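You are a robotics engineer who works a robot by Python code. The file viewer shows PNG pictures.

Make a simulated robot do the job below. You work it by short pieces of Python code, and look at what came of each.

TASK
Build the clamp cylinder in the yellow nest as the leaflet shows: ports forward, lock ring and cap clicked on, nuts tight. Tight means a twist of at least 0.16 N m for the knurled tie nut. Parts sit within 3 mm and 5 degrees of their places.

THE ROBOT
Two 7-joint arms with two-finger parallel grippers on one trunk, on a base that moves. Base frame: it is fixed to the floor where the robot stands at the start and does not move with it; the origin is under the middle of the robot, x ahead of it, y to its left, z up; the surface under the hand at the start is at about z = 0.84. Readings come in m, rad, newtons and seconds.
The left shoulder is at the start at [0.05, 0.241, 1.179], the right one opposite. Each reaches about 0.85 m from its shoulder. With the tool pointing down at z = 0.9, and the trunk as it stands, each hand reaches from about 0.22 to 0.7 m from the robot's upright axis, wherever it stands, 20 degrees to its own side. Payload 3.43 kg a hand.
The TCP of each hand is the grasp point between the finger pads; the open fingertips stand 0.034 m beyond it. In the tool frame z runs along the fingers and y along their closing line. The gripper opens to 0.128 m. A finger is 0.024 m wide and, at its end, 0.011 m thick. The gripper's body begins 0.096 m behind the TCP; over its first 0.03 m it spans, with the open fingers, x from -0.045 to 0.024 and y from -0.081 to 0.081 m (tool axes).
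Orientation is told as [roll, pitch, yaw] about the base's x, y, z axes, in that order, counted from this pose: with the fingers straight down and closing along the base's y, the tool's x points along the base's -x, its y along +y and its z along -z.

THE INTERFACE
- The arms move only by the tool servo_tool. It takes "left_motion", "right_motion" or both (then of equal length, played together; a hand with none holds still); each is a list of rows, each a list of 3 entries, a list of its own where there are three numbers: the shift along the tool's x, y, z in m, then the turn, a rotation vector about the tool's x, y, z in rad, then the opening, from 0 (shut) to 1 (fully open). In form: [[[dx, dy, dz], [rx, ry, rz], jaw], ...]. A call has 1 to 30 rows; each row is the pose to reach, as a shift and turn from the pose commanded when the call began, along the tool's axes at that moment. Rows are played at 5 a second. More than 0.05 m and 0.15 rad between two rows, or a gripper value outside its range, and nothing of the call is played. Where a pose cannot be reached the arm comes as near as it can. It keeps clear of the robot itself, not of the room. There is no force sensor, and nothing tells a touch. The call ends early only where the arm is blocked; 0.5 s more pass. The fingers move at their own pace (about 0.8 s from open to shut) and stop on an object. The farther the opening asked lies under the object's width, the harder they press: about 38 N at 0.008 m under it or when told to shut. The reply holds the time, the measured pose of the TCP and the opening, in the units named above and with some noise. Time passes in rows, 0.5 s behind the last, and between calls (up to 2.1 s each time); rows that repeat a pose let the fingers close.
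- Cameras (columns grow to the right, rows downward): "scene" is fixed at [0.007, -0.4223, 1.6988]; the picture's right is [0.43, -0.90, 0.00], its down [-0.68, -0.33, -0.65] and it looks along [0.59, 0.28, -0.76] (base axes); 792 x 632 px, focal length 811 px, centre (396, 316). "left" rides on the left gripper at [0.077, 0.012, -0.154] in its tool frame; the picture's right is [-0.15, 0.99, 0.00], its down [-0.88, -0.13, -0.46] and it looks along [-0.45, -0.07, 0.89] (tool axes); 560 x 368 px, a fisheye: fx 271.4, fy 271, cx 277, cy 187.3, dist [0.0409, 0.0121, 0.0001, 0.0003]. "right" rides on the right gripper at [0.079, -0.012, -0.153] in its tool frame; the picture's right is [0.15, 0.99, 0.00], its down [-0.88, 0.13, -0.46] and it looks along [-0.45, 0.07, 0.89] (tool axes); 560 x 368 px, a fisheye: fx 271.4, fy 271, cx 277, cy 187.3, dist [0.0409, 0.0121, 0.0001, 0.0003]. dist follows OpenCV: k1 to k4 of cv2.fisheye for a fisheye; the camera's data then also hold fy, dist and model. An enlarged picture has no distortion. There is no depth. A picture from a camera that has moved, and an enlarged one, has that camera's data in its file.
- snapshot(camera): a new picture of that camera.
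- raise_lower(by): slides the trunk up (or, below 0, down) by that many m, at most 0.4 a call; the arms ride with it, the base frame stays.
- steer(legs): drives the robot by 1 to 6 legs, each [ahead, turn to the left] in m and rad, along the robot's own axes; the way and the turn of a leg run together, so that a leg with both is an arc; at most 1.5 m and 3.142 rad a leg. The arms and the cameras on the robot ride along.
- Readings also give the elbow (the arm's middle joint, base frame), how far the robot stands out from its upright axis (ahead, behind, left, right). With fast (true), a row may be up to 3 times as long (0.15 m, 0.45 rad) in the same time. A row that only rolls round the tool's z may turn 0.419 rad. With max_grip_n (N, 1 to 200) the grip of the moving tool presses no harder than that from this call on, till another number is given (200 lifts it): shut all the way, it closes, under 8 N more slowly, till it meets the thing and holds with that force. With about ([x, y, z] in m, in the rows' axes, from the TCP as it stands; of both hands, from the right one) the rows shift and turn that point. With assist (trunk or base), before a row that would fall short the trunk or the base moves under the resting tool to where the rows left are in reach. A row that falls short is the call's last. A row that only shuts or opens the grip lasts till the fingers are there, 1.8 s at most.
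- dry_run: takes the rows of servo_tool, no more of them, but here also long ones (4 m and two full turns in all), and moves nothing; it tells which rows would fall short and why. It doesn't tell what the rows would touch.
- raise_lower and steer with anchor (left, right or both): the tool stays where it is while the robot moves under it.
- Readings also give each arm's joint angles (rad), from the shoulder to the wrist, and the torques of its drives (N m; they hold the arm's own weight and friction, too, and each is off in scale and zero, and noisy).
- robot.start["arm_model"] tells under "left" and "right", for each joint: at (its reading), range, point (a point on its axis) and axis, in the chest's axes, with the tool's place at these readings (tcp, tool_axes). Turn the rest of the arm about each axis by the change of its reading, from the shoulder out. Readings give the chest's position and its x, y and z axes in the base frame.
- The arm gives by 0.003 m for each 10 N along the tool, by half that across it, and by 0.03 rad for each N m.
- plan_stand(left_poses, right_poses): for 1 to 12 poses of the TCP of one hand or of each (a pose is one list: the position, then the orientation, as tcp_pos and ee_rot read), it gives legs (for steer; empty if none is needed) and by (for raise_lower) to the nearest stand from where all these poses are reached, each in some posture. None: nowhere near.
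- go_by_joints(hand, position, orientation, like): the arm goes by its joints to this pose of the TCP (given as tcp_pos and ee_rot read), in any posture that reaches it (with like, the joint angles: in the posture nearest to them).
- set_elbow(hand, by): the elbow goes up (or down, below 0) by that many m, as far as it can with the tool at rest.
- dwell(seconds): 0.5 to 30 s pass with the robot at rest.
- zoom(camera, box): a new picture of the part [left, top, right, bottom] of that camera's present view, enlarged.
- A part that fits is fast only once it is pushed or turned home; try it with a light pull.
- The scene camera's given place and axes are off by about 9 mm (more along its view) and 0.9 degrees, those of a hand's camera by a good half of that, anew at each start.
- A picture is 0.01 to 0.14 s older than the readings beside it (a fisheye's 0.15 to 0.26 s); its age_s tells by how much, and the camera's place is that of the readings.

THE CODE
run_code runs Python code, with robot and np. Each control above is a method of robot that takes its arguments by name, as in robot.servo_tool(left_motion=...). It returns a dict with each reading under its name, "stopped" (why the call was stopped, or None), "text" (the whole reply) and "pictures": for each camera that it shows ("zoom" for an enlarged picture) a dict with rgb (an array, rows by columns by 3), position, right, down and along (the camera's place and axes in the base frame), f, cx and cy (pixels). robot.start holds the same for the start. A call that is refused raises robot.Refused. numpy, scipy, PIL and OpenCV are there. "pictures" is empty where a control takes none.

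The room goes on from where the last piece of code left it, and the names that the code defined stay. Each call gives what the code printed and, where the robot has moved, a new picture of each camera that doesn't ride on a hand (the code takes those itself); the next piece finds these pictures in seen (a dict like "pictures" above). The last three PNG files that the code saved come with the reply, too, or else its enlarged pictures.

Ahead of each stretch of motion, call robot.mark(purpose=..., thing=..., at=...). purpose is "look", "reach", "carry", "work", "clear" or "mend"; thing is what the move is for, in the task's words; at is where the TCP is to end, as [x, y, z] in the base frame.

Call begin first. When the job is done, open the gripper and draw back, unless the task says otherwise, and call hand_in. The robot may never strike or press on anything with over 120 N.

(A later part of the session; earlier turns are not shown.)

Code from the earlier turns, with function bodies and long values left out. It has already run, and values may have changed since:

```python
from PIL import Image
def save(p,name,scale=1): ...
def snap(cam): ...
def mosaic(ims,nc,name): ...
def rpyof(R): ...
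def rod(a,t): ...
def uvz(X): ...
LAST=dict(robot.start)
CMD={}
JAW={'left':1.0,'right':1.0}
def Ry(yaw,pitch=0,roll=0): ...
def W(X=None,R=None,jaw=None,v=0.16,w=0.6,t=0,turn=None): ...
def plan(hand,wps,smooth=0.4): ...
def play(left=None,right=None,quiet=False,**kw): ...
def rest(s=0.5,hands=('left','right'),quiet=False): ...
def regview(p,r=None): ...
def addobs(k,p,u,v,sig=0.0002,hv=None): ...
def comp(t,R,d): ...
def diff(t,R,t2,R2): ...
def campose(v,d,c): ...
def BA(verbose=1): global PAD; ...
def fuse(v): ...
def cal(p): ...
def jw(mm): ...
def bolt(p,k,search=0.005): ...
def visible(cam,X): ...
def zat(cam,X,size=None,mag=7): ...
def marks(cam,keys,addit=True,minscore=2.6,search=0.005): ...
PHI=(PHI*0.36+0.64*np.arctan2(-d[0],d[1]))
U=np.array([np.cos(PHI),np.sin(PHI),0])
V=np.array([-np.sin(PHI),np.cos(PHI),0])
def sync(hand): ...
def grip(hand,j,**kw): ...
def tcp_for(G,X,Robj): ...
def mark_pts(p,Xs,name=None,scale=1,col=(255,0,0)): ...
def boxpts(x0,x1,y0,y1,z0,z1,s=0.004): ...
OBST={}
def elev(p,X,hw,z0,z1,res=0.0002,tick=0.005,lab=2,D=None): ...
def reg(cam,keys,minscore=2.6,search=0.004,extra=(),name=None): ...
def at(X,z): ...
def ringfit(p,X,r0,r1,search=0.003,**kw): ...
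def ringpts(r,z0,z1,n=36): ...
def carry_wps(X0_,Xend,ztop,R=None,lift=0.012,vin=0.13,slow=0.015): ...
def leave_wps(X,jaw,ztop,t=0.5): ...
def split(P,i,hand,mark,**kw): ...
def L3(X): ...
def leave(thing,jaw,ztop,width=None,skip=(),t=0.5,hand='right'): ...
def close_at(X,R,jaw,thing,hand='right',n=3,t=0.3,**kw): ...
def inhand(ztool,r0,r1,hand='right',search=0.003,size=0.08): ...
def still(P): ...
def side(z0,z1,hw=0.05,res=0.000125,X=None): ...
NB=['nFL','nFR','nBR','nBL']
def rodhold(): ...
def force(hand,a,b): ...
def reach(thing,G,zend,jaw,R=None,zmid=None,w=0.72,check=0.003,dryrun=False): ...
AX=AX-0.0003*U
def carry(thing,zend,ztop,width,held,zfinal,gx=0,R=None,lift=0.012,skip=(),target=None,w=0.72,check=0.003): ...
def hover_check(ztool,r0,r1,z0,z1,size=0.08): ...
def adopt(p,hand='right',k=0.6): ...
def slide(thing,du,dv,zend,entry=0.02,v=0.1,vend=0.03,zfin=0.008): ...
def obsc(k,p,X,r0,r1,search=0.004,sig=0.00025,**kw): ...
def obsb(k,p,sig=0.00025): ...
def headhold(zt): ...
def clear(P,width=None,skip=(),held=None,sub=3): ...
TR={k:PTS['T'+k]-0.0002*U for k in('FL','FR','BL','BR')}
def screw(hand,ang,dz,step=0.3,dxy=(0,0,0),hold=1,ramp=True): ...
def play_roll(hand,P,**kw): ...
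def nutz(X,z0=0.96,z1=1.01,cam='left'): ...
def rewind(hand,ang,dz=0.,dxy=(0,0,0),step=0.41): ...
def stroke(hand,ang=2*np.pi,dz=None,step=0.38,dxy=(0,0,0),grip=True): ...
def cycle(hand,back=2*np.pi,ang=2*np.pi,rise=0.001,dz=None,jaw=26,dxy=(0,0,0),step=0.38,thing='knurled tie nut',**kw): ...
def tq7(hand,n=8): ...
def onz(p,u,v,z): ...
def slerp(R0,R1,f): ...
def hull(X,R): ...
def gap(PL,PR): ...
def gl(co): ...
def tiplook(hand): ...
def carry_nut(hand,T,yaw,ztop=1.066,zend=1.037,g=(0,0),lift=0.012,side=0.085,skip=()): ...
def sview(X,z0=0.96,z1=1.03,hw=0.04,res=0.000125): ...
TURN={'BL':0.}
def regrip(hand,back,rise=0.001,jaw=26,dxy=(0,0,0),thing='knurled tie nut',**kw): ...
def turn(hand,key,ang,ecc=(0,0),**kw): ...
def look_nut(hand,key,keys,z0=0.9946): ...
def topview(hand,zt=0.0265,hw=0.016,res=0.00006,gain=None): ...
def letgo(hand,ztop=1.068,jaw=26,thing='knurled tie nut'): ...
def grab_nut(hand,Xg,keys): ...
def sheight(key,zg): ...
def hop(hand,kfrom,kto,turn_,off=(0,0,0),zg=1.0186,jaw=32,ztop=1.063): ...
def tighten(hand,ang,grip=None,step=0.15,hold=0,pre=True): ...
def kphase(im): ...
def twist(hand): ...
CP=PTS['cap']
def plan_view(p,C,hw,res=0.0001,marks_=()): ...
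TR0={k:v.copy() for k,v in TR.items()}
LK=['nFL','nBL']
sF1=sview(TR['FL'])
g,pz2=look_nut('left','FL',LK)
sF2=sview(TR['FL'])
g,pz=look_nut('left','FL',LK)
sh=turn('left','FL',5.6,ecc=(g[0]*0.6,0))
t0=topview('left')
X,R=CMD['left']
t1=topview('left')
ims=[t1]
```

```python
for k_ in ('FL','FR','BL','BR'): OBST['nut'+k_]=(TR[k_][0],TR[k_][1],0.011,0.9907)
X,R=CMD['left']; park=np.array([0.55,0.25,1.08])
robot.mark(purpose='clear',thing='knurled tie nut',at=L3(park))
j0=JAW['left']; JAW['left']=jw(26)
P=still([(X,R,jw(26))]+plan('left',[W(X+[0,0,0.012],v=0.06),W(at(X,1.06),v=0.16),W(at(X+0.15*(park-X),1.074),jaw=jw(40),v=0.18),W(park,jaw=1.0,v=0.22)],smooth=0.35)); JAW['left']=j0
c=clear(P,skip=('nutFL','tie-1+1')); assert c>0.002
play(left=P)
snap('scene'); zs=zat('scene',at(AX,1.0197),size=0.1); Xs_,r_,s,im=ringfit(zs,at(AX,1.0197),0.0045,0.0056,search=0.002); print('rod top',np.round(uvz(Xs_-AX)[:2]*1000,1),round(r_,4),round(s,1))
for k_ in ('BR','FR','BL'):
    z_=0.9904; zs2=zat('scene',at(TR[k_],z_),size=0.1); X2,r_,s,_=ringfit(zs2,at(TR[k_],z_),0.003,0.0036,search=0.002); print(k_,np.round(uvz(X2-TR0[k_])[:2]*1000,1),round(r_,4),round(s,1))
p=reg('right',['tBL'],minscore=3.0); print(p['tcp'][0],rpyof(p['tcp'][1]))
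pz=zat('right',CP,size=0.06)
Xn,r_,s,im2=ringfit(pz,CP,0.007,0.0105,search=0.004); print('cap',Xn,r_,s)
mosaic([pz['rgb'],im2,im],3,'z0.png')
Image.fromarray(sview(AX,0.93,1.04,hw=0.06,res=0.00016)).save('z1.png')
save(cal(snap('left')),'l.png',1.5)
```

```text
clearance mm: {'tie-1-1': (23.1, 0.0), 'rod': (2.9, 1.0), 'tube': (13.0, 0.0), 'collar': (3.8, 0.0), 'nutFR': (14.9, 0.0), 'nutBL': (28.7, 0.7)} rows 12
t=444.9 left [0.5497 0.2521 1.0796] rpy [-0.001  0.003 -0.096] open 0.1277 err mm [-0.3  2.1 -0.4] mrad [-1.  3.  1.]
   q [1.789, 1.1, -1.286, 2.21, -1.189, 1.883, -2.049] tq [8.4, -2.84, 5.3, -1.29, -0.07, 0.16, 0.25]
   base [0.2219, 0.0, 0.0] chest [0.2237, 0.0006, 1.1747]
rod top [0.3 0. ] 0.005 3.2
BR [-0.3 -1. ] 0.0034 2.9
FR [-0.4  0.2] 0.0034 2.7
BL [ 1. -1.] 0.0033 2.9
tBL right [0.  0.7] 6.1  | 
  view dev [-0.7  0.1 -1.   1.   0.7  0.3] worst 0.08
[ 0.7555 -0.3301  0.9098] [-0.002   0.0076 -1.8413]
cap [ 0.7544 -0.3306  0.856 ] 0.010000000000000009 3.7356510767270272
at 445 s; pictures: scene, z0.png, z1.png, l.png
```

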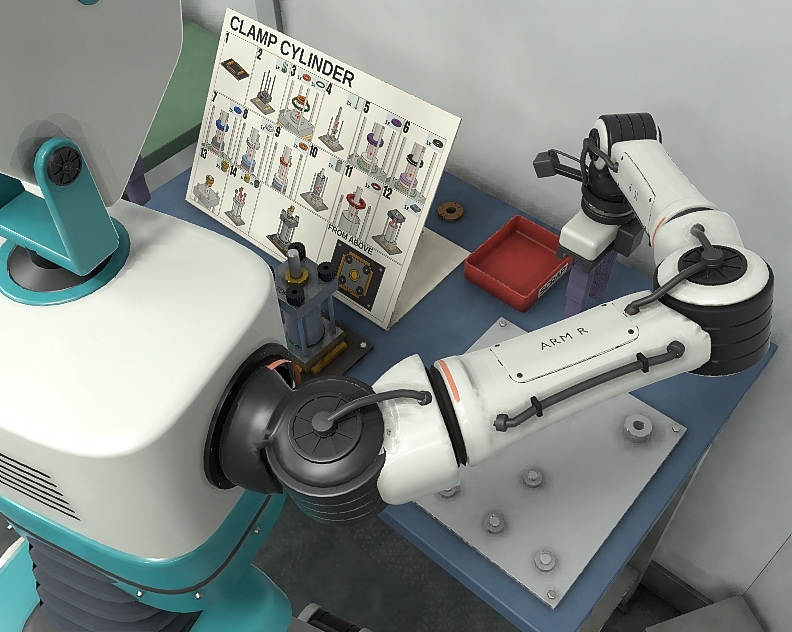

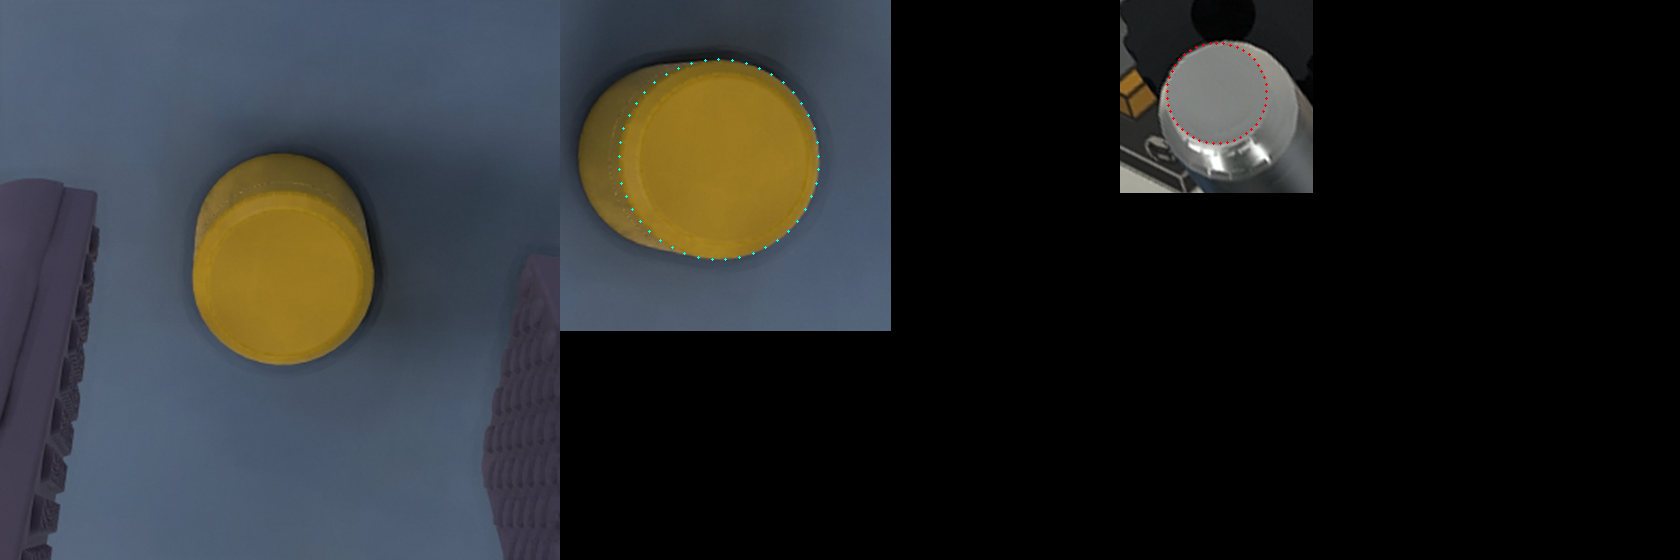

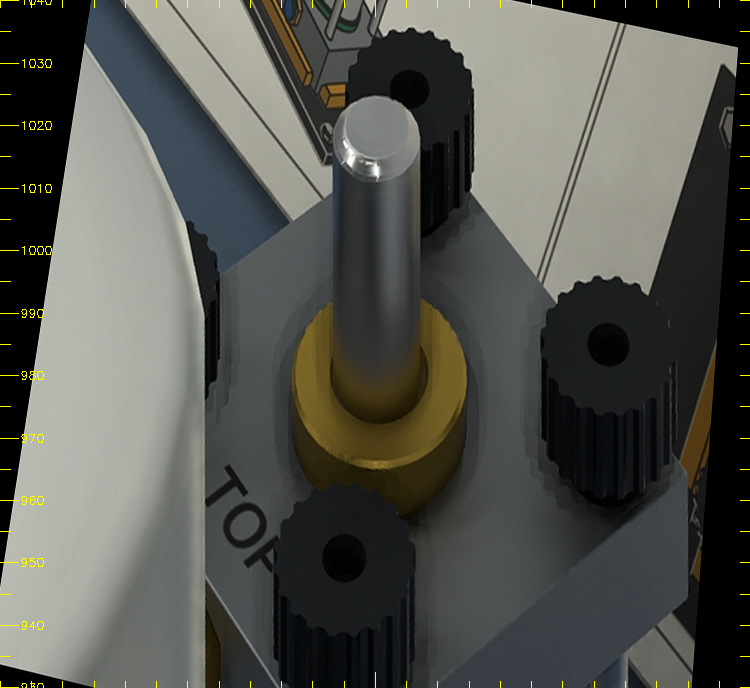

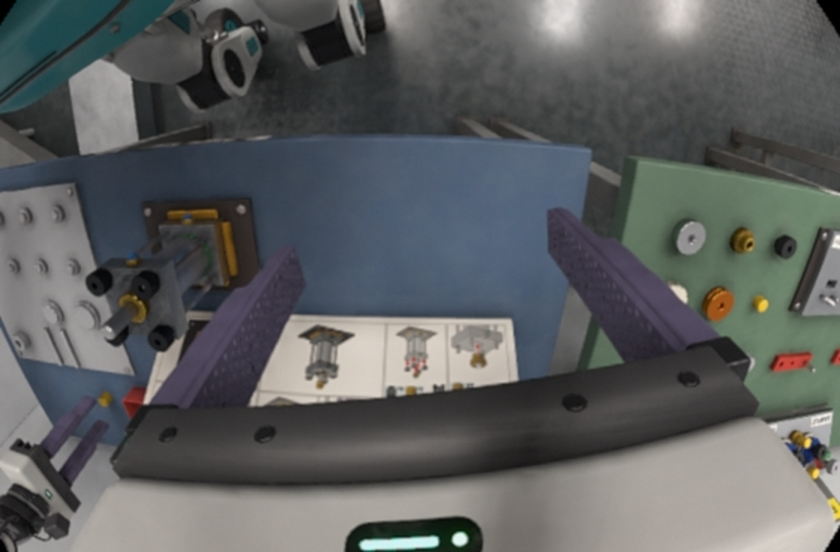

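```python
Rc=Ry(PHI-np.pi/2); adopt(p,'right',k=1); G=np.array([0.7541,-0.3314,0.878])
robot.mark(purpose='reach',thing='yellow cap',at=L3(G))
P=plan('right',[W(at(G,0.892),Rc,jw(32),v=0.06),W(G,v=0.03)],smooth=0.2); P+=[(P[-1][0],P[-1][1],0.0)]*2
play(right=P,max_grip_n=200)
p=reg('right',['tBL'],minscore=3.0); print(p['tcp'][0],rpyof(p['tcp'][1]))
Xc,g,pz,im=inhand(p['tcp'][0][2]-0.855,0.008,0.009,hand='right',size=0.06); gC=g
mosaic([pz['rgb'],im,topview('right',zt=g[2])],3,'z0.png')
CAPPTS=np.array([[0.01*np.cos(a_),0.01*np.sin(a_),z_] for a_ in np.linspace(0,2*np.pi,16,endpoint=False) for z_ in (0.022,0.038)])
```

```text
t=447.1 right [ 0.7535 -0.3319  0.8785] rpy [ 0.002  0.001 -1.836] open 0.0192 err mm [-0.6 -0.5  0.5] mrad [ 0. -2.  4.]
   q [1.712, 0.831, -1.995, 1.401, -1.419, 1.272, -0.78] tq [14.57, -1.31, 5.64, -1.45, 0.04, -0.1, -0.05]
   base [0.2219, 0.0001, 0.0] chest [0.2237, 0.0006, 1.1747]
tBL right [-0.9  0.8] 6.3  | 
  view dev [ 0.4  0.9  0.2 -0.1  0.1 -0.7] worst 0.11
[ 0.7545 -0.3318  0.8783] [ 0.0021  0.0011 -1.8353]
held [ 0.754  -0.3325  0.855 ] r 0.009 score 2.4 in tool mm [-0.9 -0.3 23.3]
at 447 s; pictures: scene, z0.png
```

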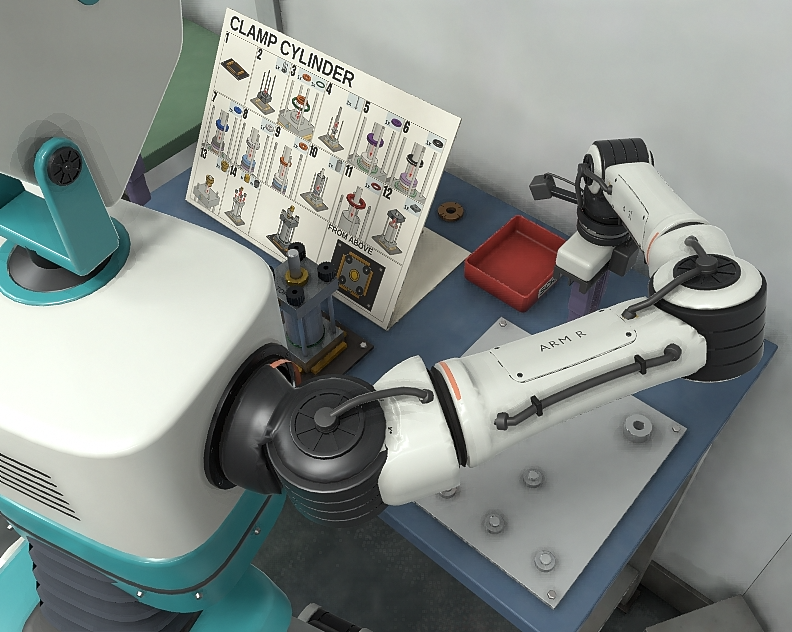

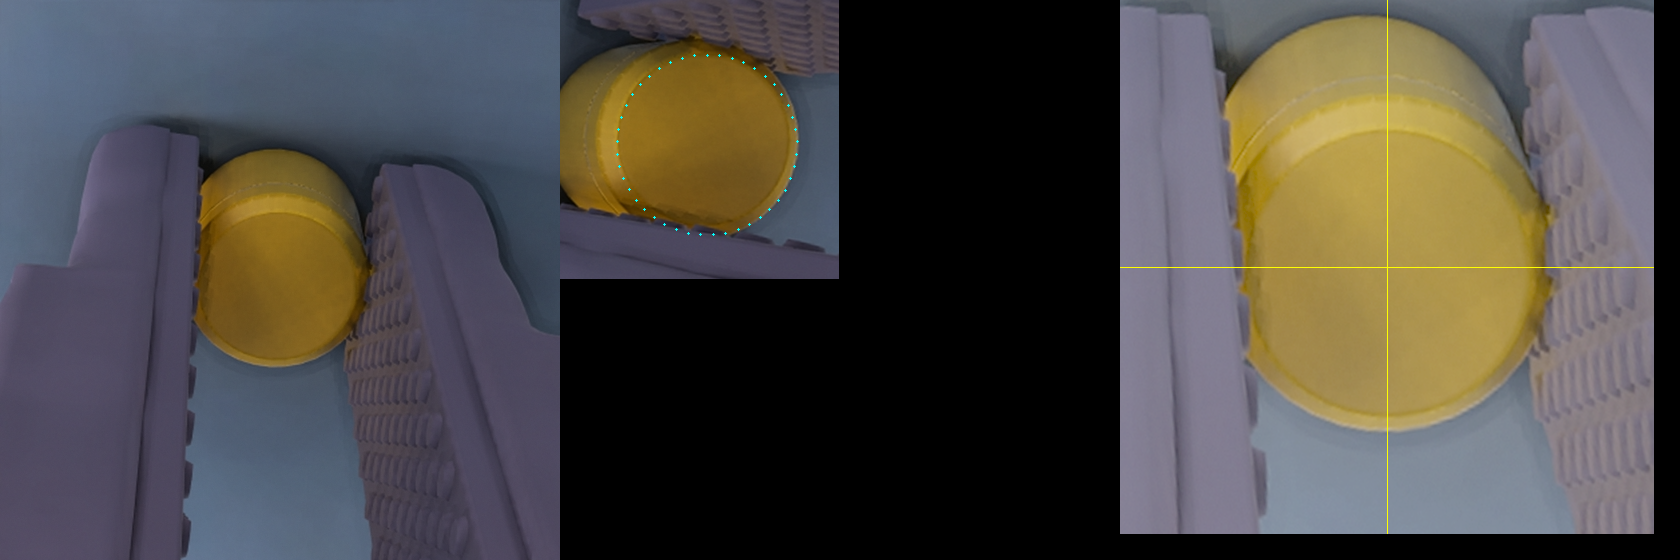

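```python
adopt(p,'right',k=1); gC=np.array([-0.00025,-0.0001,0.0233])
RT=at(AX+0.0003*U,1.0197)
X,R0=CMD['right']; Xe=at(RT,1.064)-Rc@[gC[0],gC[1],0]; d=at(Xe-X,0); n=d/np.linalg.norm(d)
P=still(plan('right',[W(X+[0,0,0.012],v=0.05),W(X+[0,0,0.05],Rc,v=0.16),W(at(Xe-n*0.085,1.082),v=0.22),W(at(Xe-n*0.012,1.082),v=0.14),W(at(Xe,1.074),v=0.06),W(Xe,v=0.035)]))
c=clear(P,0.02,held=CAPPTS); assert c>0.005
robot.mark(purpose='carry',thing='yellow cap',at=L3(at(Xe,1.047)))
play(right=P)
p=reg('right',NB,minscore=3.0); Xt,Rt=p['tcp']; print(Xt,rpyof(Rt),'cap bottom off uv',np.round(uvz(Xt+Rt@[gC[0],gC[1],0.0383]-RT)*1000,1))
reg('left',NB,minscore=2.4)
mosaic([topview('right',zt=gC[2]),sview(RT,0.995,1.06,hw=0.03,res=0.00011),side(0.995,1.06,hw=0.03,res=0.00011,X=RT)],3,'z0.png')
```

```text
clearance mm: {'rod': (6.5, 17.0), 'leaflet': (25.4, 5.3), 'table': (2.7, 0.0)} rows 19
t=451.0 right [ 0.5652 -0.0078  1.0623] rpy [ 0.    -0.006 -1.844] open 0.0192 err mm [-1.6  1.8 -1.7] mrad [-6.  2. -4.]
   q [2.117, 0.267, -1.723, 1.869, -1.063, 1.435, 0.227] tq [11.47, 1.02, 5.16, -3.27, -0.01, -0.13, -0.04]
   base [0.2219, 0.0001, 0.0] chest [0.2237, 0.0006, 1.1749]
nFL right [-0.4  0.7] 4.2  | nFR right [-0.8  0.4] 2.6 skip | nBR right [-0.5 -1.6] 0.7 skip | nBL right [-0.8  0.8] 4.2  | 
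  view dev [-0.5  0.7 -0.7 -0.   0.  -0. ] worst 0.2
[ 0.5657 -0.0085  1.063 ] [ 0.    -0.006 -1.844] cap bottom off uv [-1.3  0.5  5. ]
nFL left [-1.1 -0.5] 3.6  | nFR left [-1.4 -1.6] 3.7  | nBR left [-3.2  1.9] 0.8 skip | nBL left [-1.9 -0.7] 1.3 skip | 
  view dev [-0.2  0.3  0.4 -0.6 -1.8 -0.5] worst 0.38
at 451 s; pictures: scene, z0.png
```

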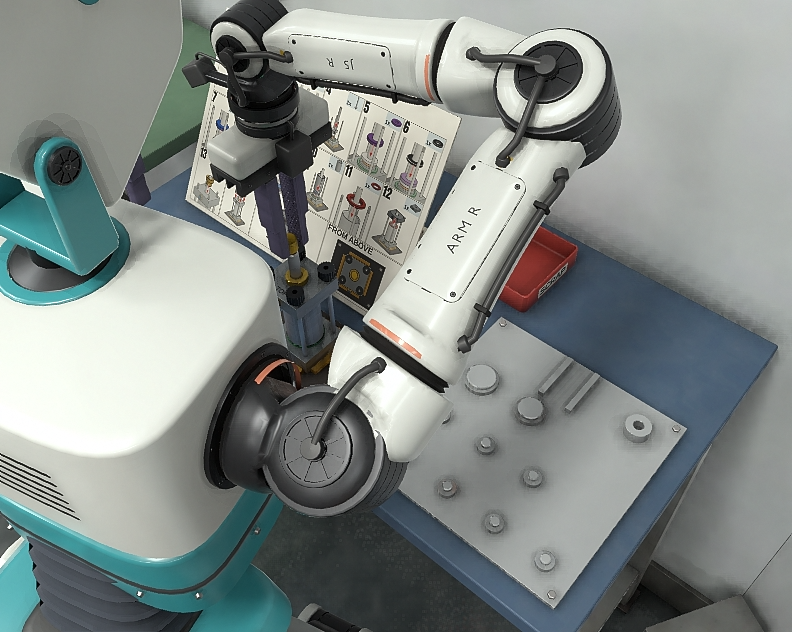

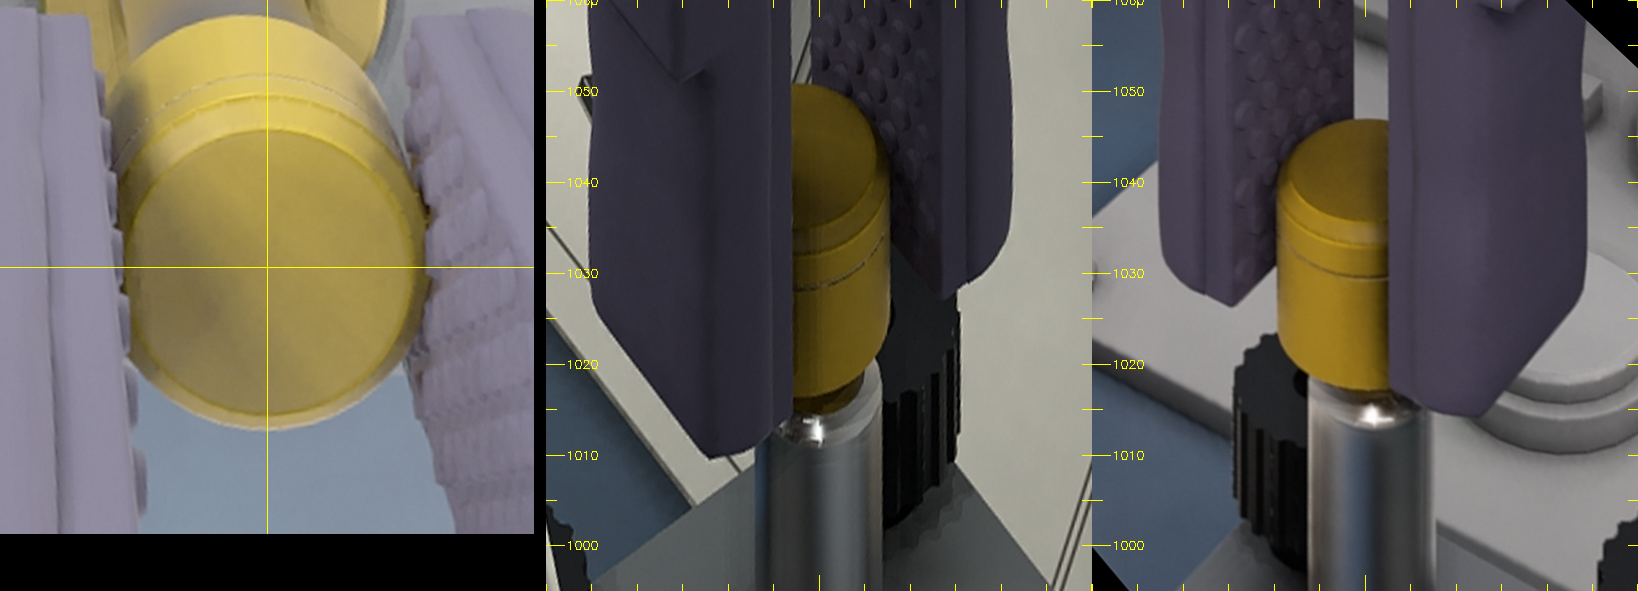

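```python
adopt(p,'right',k=1)
X=CMD['right'][0]; X1=X+0.00105*U-0.0019*V
robot.mark(purpose='carry',thing='yellow cap',at=L3(at(X1,1.046)))
A0=LAST
play(right=still(plan('right',[W(X1-[0,0,0.0015],Rc,t=0.4),W(at(X1,1.0465),v=0.018)],smooth=0.3)))
print('force',np.round(force('right',A0,LAST),1))
p=reg('right',['nFL','nBL'],minscore=3.0); Xt,Rt=p['tcp']; print(Xt,rpyof(Rt))
def capviews():
    reg('left',['nFL','nFR'],minscore=2.4)
    return [topview('right',zt=gC[2]),sview(RT,0.985,1.05,hw=0.03,res=0.00011),side(0.985,1.05,hw=0.03,res=0.00011,X=RT)]
cv0=capviews(); mosaic(cv0,3,'z0.png')
```

```text
t=452.9 right [ 0.567  -0.0093  1.048 ] rpy [ 0.001  0.002 -1.836] open 0.0192 err mm [0.8 1.3 1.5] mrad [ 2. -1.  4.]
   q [2.105, 0.272, -1.758, 1.897, -1.091, 1.386, 0.225] tq [11.53, 0.79, 4.94, -3.19, 0.09, -0.15, -0.06]
   base [0.2219, 0.0001, 0.0] chest [0.2243, 0.0, 1.1772]
force [-0.4  0.1 -0.3]
nFL right [0.4 0.6] 4.2  | nBL right [0.3 0.7] 4.3  | 
  view dev [-0.7 -0.5  0.5  0.1 -0.9  0.1] worst 0.09
[ 0.5663 -0.0098  1.0475] [ 0.0009  0.0011 -1.8361]
nFL left [-1.3  0.3] 3.7  | nFR left [-1.6 -0.8] 3.5  | 
  view dev [-0.3 -0.   0.1 -0.2 -1.9 -0.4] worst 0.34
at 453 s; pictures: scene, z0.png
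```

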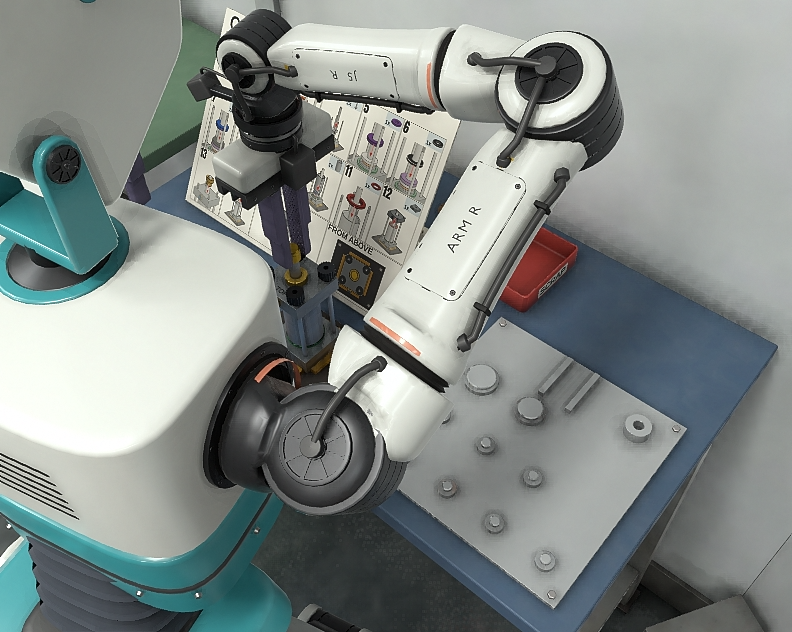

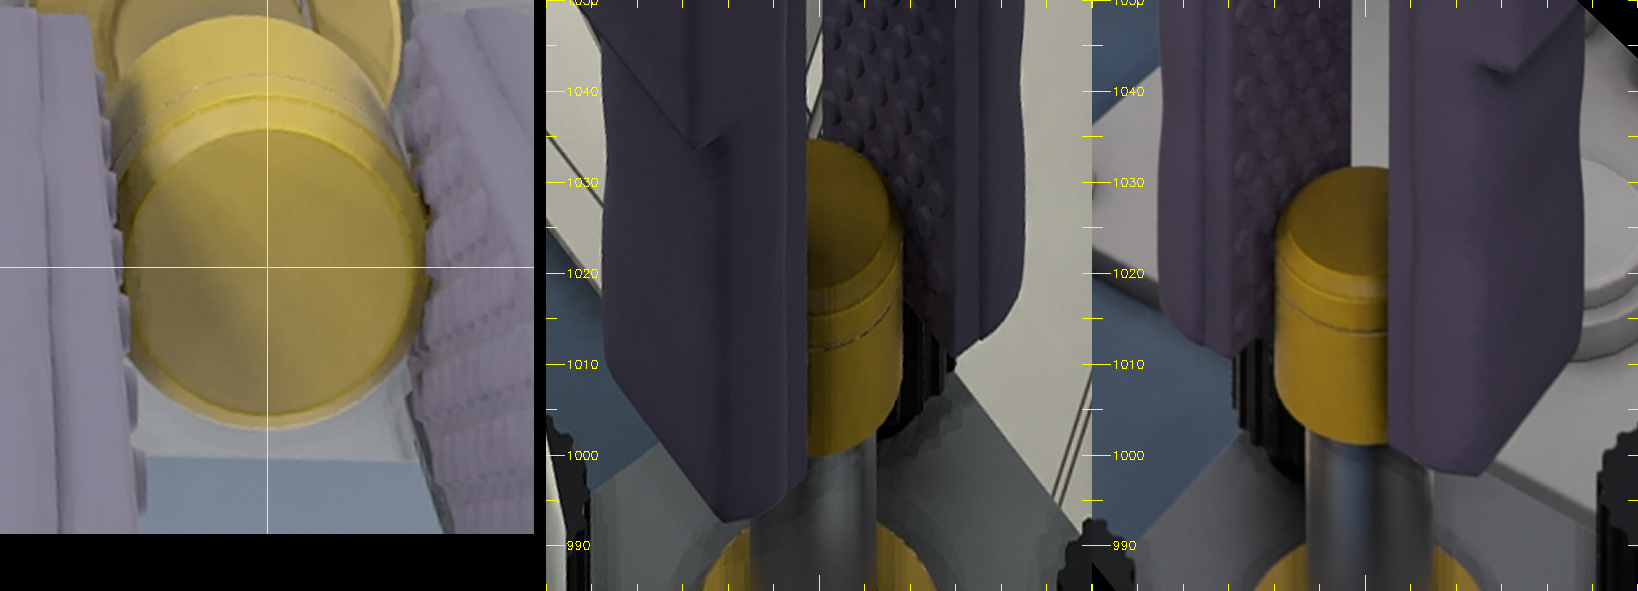

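```python
X=CMD['right'][0]; X1=X+0.0001*U-0.0003*V
robot.mark(purpose='work',thing='yellow cap',at=L3(at(X1,1.045)))
play(right=still(plan('right',[W(at(X1,1.0378),v=0.015)],smooth=0.2)))
print('force',np.round(force('right',A0,LAST),1))
p=reg('right',['nFL','nBL'],minscore=3.0); Xt,Rt=p['tcp']; print(Xt,rpyof(Rt))
cv1=capviews(); mosaic(cv0+cv1,3,'z0.png')
```

```text
t=454.0 right [ 0.5668 -0.0093  1.0464] rpy [ 0.003  0.007 -1.836] open 0.0192 err mm [0.6 1.6 8.6] mrad [ 6. -5.  4.]
   q [2.1, 0.274, -1.759, 1.899, -1.098, 1.382, 0.227] tq [6.48, -0.66, 0.83, -1.05, -0.21, -0.4, -0.05]
   base [0.2218, 0.0001, 0.0] chest [0.2224, -0.0002, 1.177]
force [  0.9   1.1 -17. ]
nFL right [-0.4  1.4] 4.3  | nBL right [0.2 1.4] 4.2  | 
  view dev [-0.8  0.4  0.8  0.8 -1.8  0.1] worst 0.27
[ 0.567  -0.0101  1.0456] [ 0.0022  0.0052 -1.8361]
nFL left [-0.3  0.3] 3.7  | nFR left [-0.6 -0.6] 3.5  | 
  view dev [-0.2 -0.4  0.3  0.5  0.4  0. ] worst 0.32
at 454 s; pictures: scene, z0.png
```

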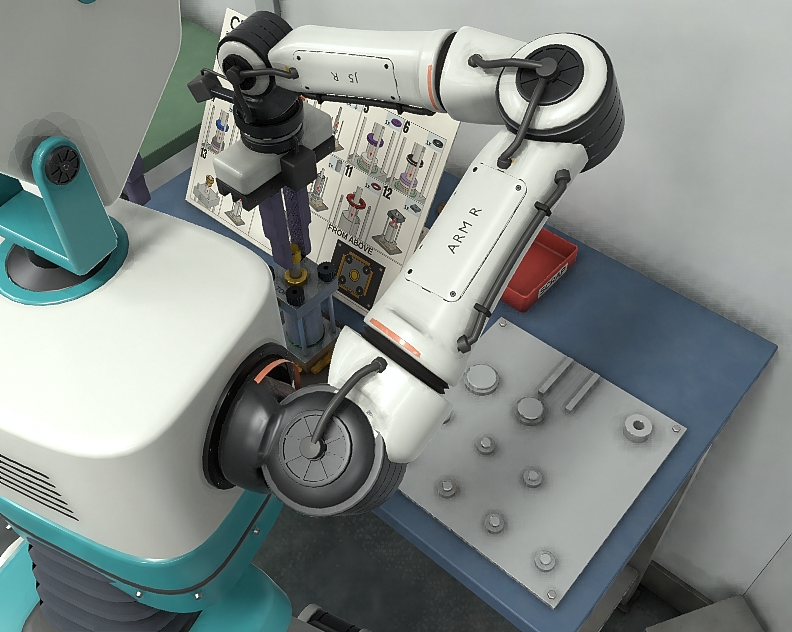

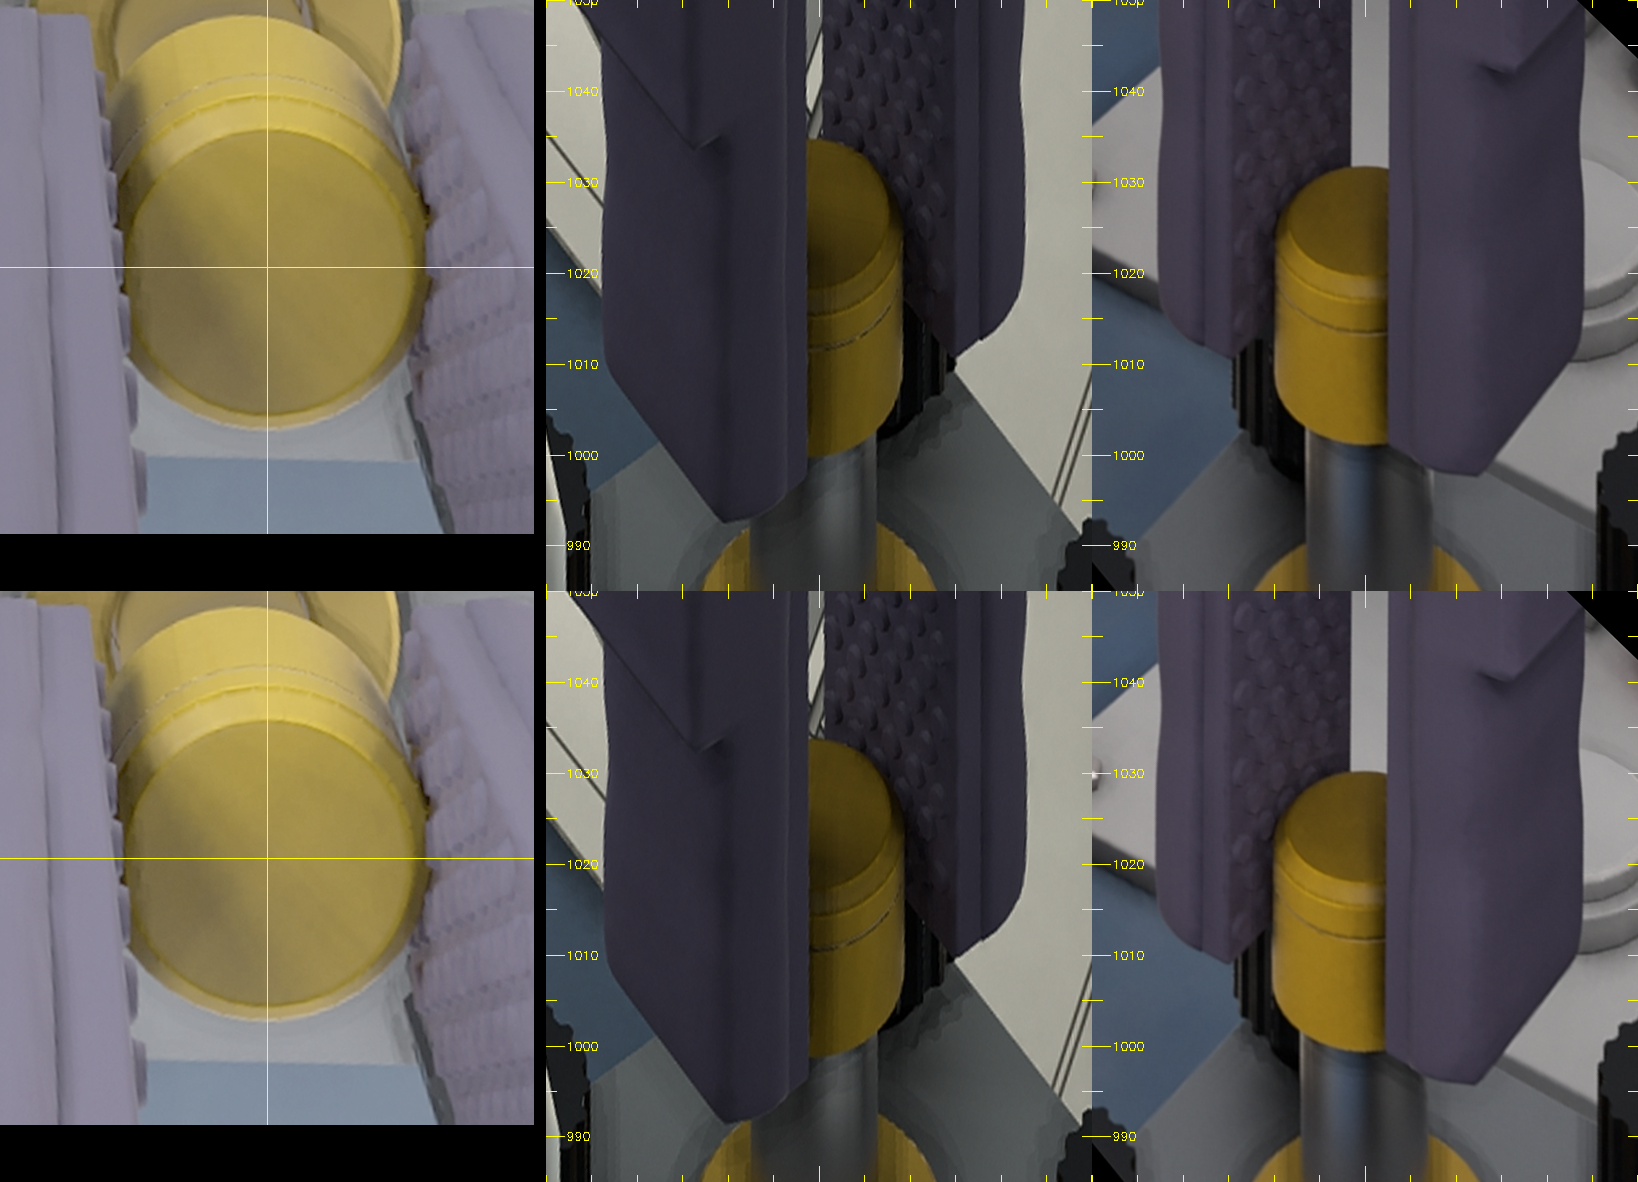

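```python
X=CMD['right'][0]; A1=LAST
robot.mark(purpose='work',thing='yellow cap',at=L3(at(X,1.0605)))
play(right=still(plan('right',[W(at(X,1.0605),v=0.025)],smooth=0.2)))
print('force vs hover',np.round(force('right',A0,LAST),1))
p=reg('right',['nFL','nBL'],minscore=3.0); Xt,Rt=p['tcp']; print(Xt,rpyof(Rt))
cv2_=capviews(); mosaic(cv1+cv2_,3,'z0.png')
```

```text
t=455.6 right [ 0.5678 -0.0107  1.0605] rpy [ 0.     0.001 -1.836] open 0.0192 err mm [1.6 0.2 0. ] mrad [ 1. -0.  4.]
   q [2.119, 0.279, -1.735, 1.883, -1.068, 1.415, 0.215] tq [12.86, 1.9, 5.85, -3.98, 0.03, -0.09, -0.04]
   base [0.2219, 0.0001, 0.0] chest [0.2244, 0.0008, 1.1781]
force vs hover [ 0.1 -0.4  4.2]
nFL right [-0.1  0.6] 4.0  | nBL right [0.3 0.3] 4.2  | 
  view dev [-0.1 -0.6  0.  -0.2  0.7 -0.2] worst 0.15
[ 0.5672 -0.0107  1.0605] [ 0.0002  0.0017 -1.8358]
nFL left [-0.3  0.3] 3.8  | nFR left [-0.7 -0.8] 3.6  | 
  view dev [-0.2 -0.4  0.5 -1.1  0.3 -1.2] worst 0.34
at 456 s; pictures: scene, z0.png
```

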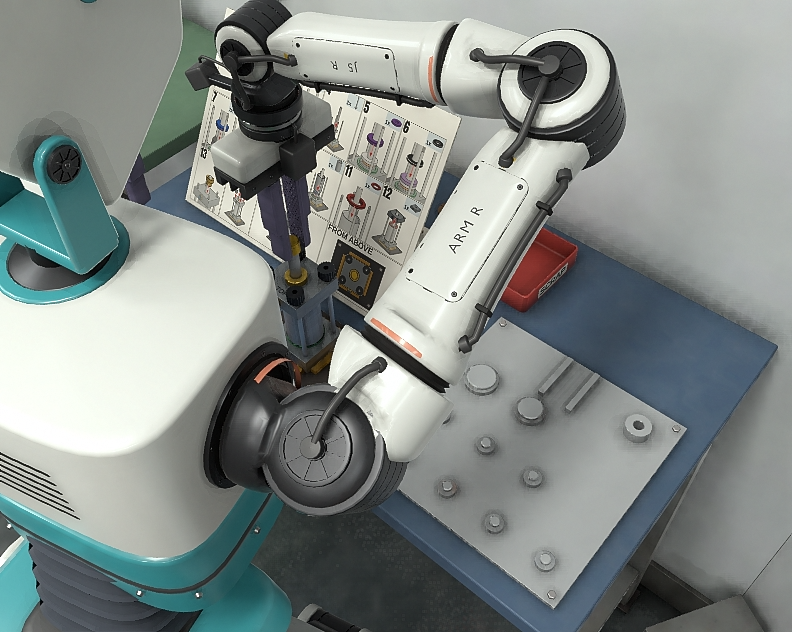

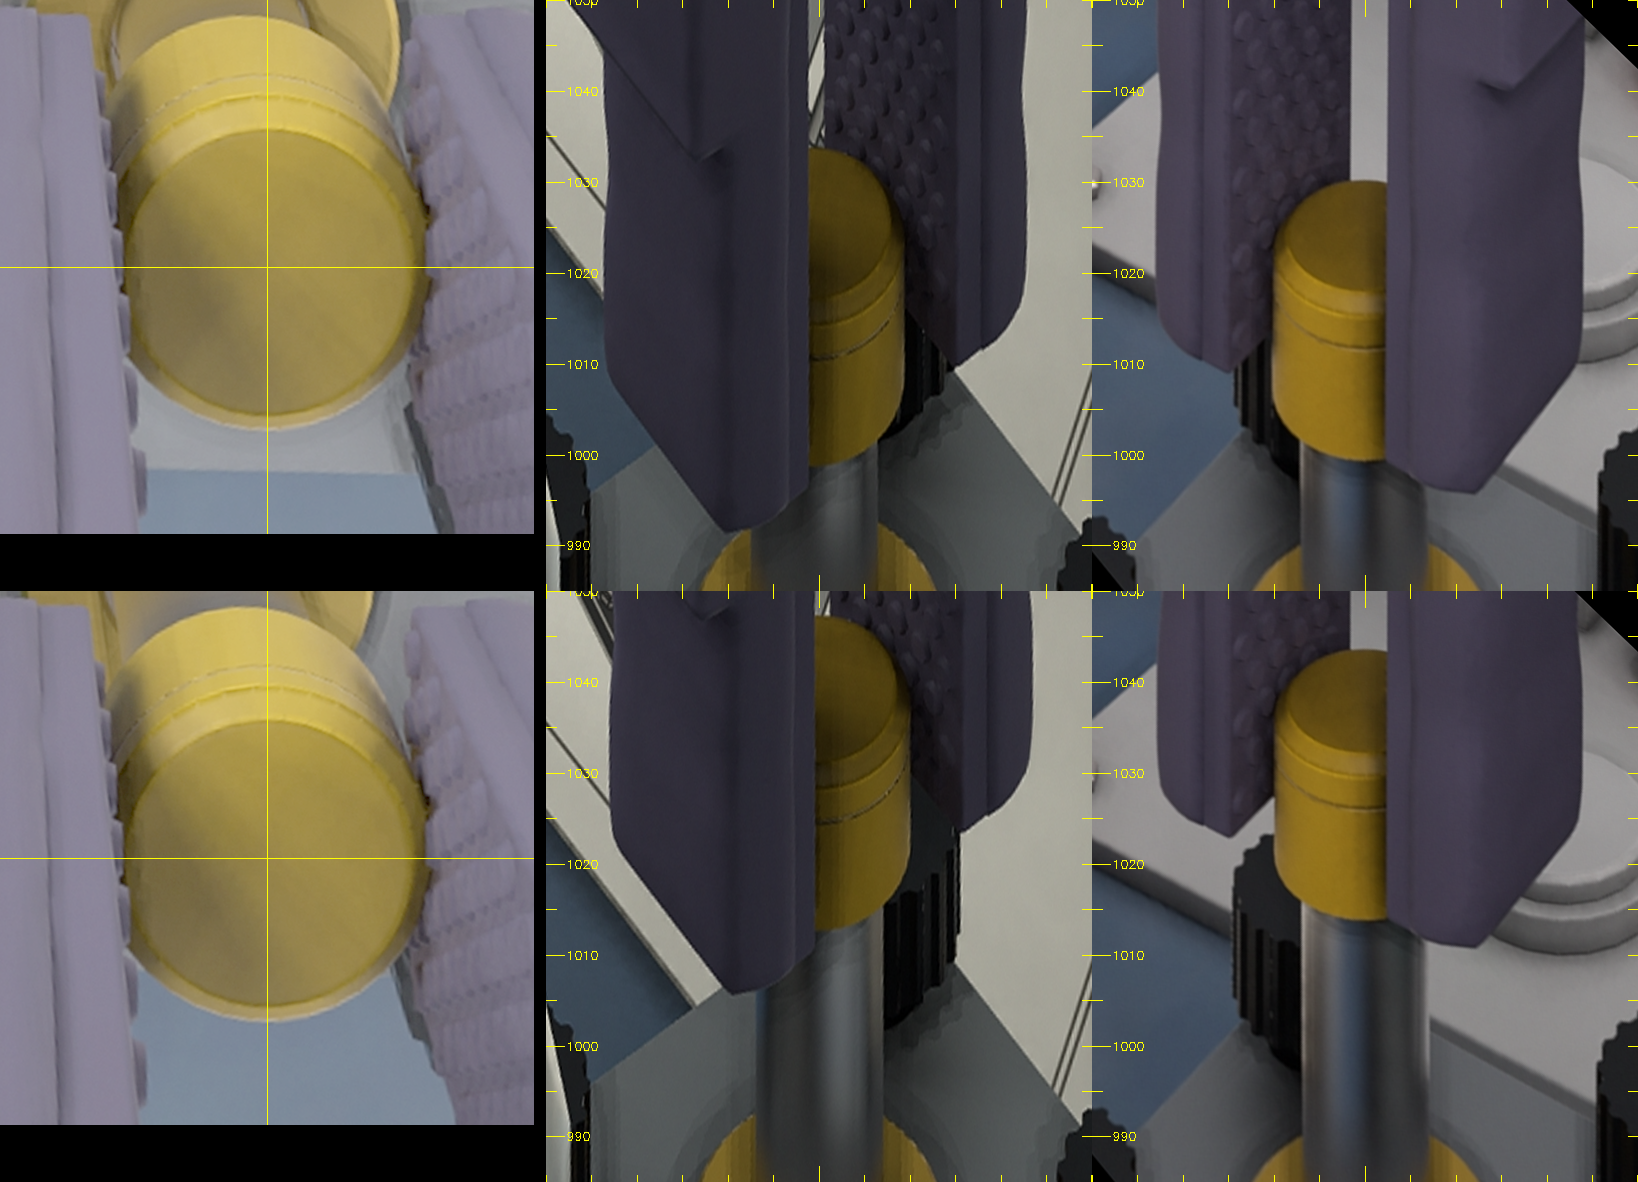

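```python
zc=[sview(RT,1.0,1.03,hw=0.015,res=0.00005),side(1.0,1.03,hw=0.015,res=0.00005,X=RT)]
X=CMD['right'][0]
robot.mark(purpose='work',thing='yellow cap',at=L3(at(X,1.0456)))
play(right=still(plan('right',[W(at(X,1.0425),v=0.025)],smooth=0.2)))
f=force('right',A0,LAST); print('force',np.round(f,1))
cv3=capviews(); mosaic(zc,2,'z1.png'); mosaic(cv3,3,'z0.png')
```

```text
t=456.9 right [ 0.567  -0.0112  1.046 ] rpy [ 0.002  0.003 -1.836] open 0.0192 err mm [ 0.8 -0.3  3.5] mrad [ 2. -3.  4.]
   q [2.094, 0.276, -1.754, 1.899, -1.1, 1.389, 0.227] tq [9.8, -0.02, 3.68, -2.82, -0.08, -0.21, -0.06]
   base [0.2218, 0.0, 0.0] chest [0.2225, -0.0007, 1.1758]
force [ 0.3  0.5 -5.9]
nFL left [-0.4  0.2] 3.8  | nFR left [-0.6 -0.7] 3.5  | 
  view dev [-0.2 -0.3  0.5 -1.2 -0.1 -1. ] worst 0.31
at 457 s; pictures: scene, z1.png, z0.png
```

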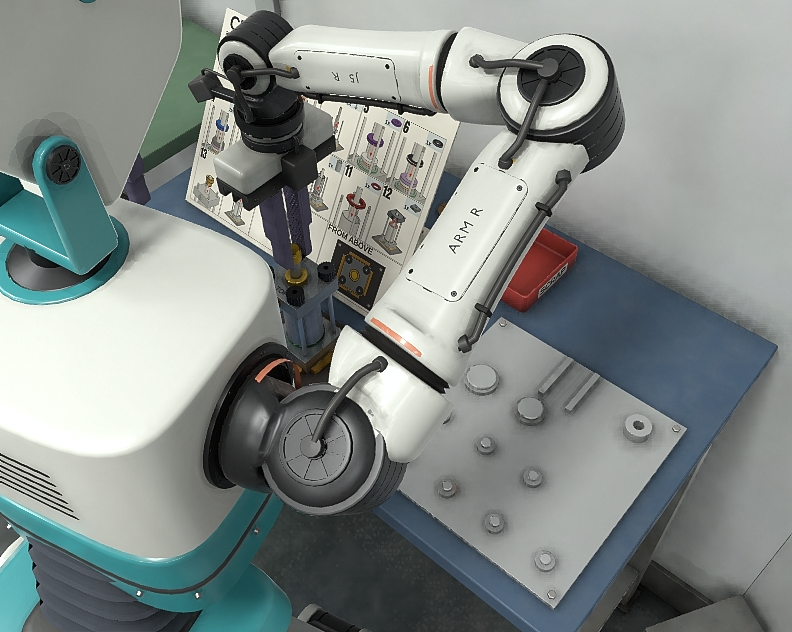

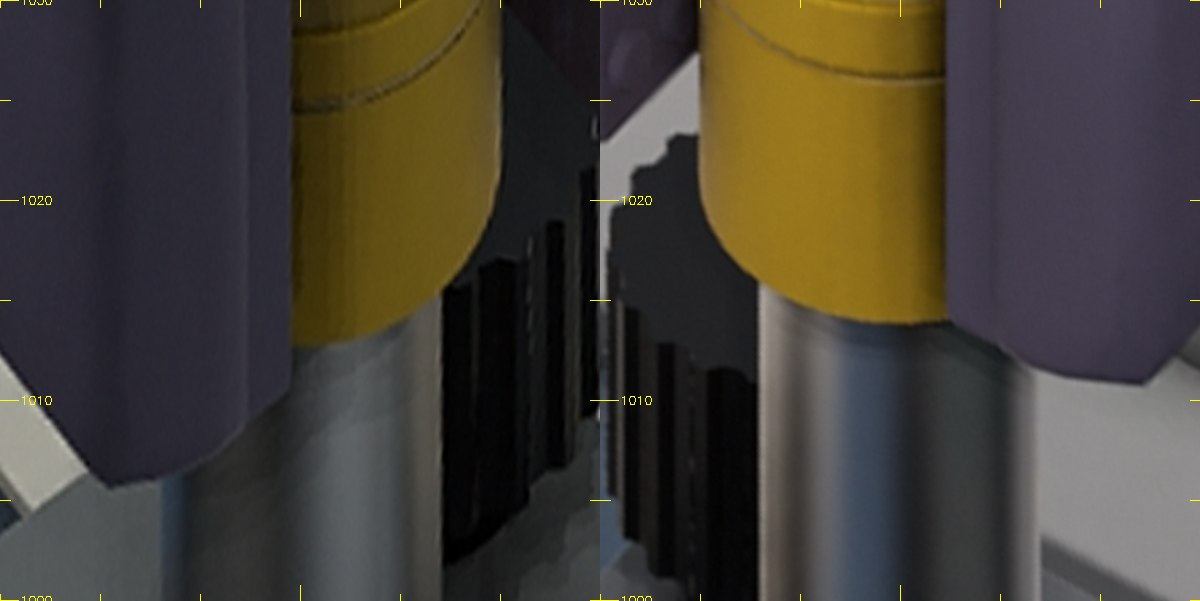

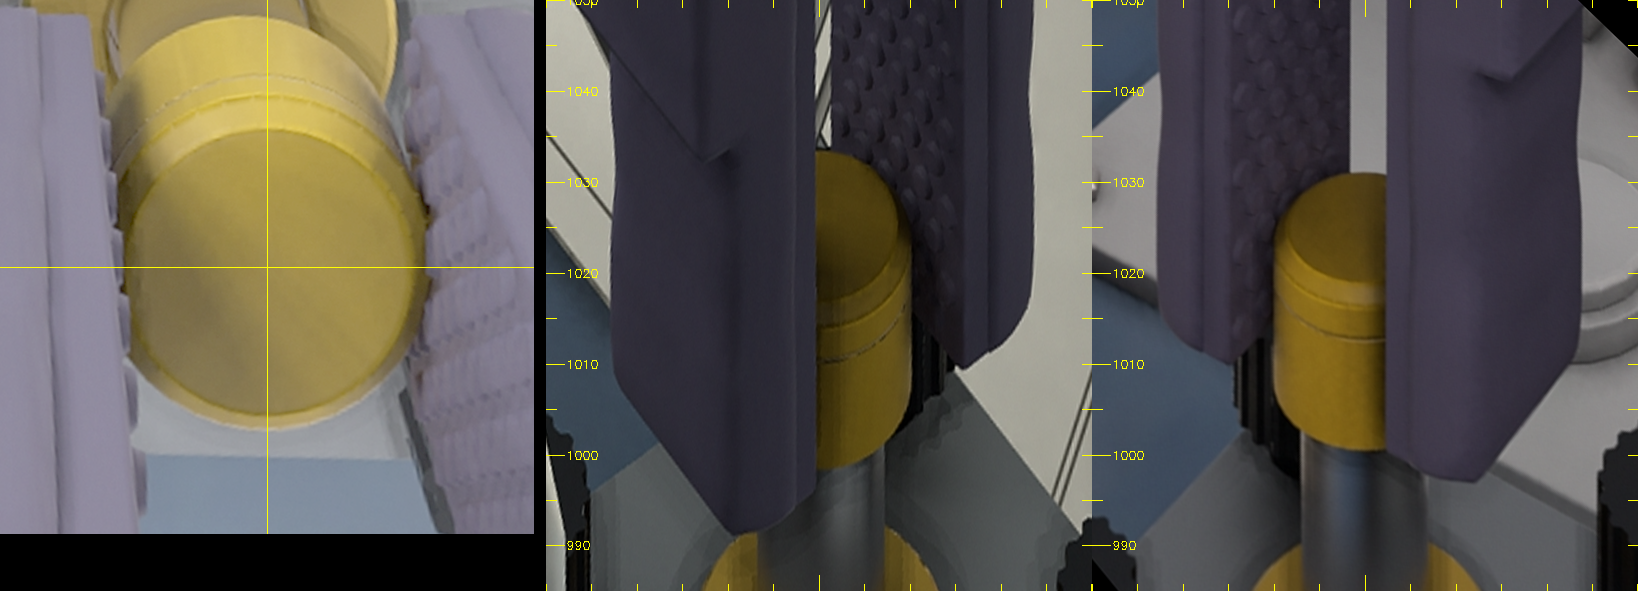

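```python
OBST['rod']=(RT[0],RT[1],0.010,1.025)
X,R=CMD['right']; park=np.array([0.56,-0.25,1.11])
robot.mark(purpose='clear',thing='yellow cap',at=L3(park))
P=still(plan('right',[W(at(X,1.046),jaw=jw(21),t=0.2),W(jaw=jw(36),t=0.5),W(at(X,1.058),v=0.06),W(at(X,1.085),v=0.16),W(at(X+0.15*(park-X),1.1),jaw=jw(60),v=0.18),W(park,jaw=1.0,v=0.22)],smooth=0.3))
P[0]=(P[0][0],P[0][1],jw(36)); P[1]=(P[1][0],P[1][1],jw(36)); P[2]=(P[2][0],P[2][1],jw(36))
c=clear(P,0.02); assert c>0.002
play(right=P)
ps=cal(snap('scene')); z1=zat('scene',at(AX,0.94),size=0.26); save(z1,'z0.png',1.2)
reg('left',['nFL','nFR'],minscore=2.4); a=side(0.83,1.04,hw=0.075,res=0.00025)
reg('right',NB,minscore=3.0); b=elev(zat('right',at(AX,0.935),size=0.24),AX,0.075,0.83,1.04,res=0.00025)
mosaic([a,b],2,'z1.png'); save(cal(snap('right')),'r.png',1.5)
```

```text
clearance mm: {'tie-1-1': (25.8, 0.0), 'tie-1+1': (26.6, 0.0), 'tie+1-1': (25.6, 0.0), 'tie+1+1': (26.8, 0.0), 'rod': (6.9, 3.0), 'collar': (29.3, 0.0), 'nutFR': (19.1, 0.0), 'nutBL': (19.3, 0.0), 'nutBR': (19.2, 0.0), 'nutFL': (19.4, 0.0)} rows 14
t=459.9 right [ 0.5627 -0.25    1.1095] rpy [ 0.003  0.006 -1.833] open 0.128 err mm [ 2.7 -0.  -0.5] mrad [ 5. -4.  7.]
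   q [2.222, 1.056, -1.71, 2.117, -1.073, 1.763, -0.223] tq [9.33, -4.39, 4.73, -3.45, -0.03, -0.02, -0.01]
   base [0.2219, 0.0001, 0.0] chest [0.2237, -0.0002, 1.1759]
nFL left [-0.1  0.9] 3.8  | nFR left [-0.4  0.1] 3.4  | 
  view dev [-0.  -0.8  0.3 -0.5  0.6 -1.2] worst 0.38

  view dev [ 0.5 -0.1 -0.1  0.7 -0.1 -0.5] worst None
at 460 s; pictures: scene, z0.png, z1.png, r.png
```

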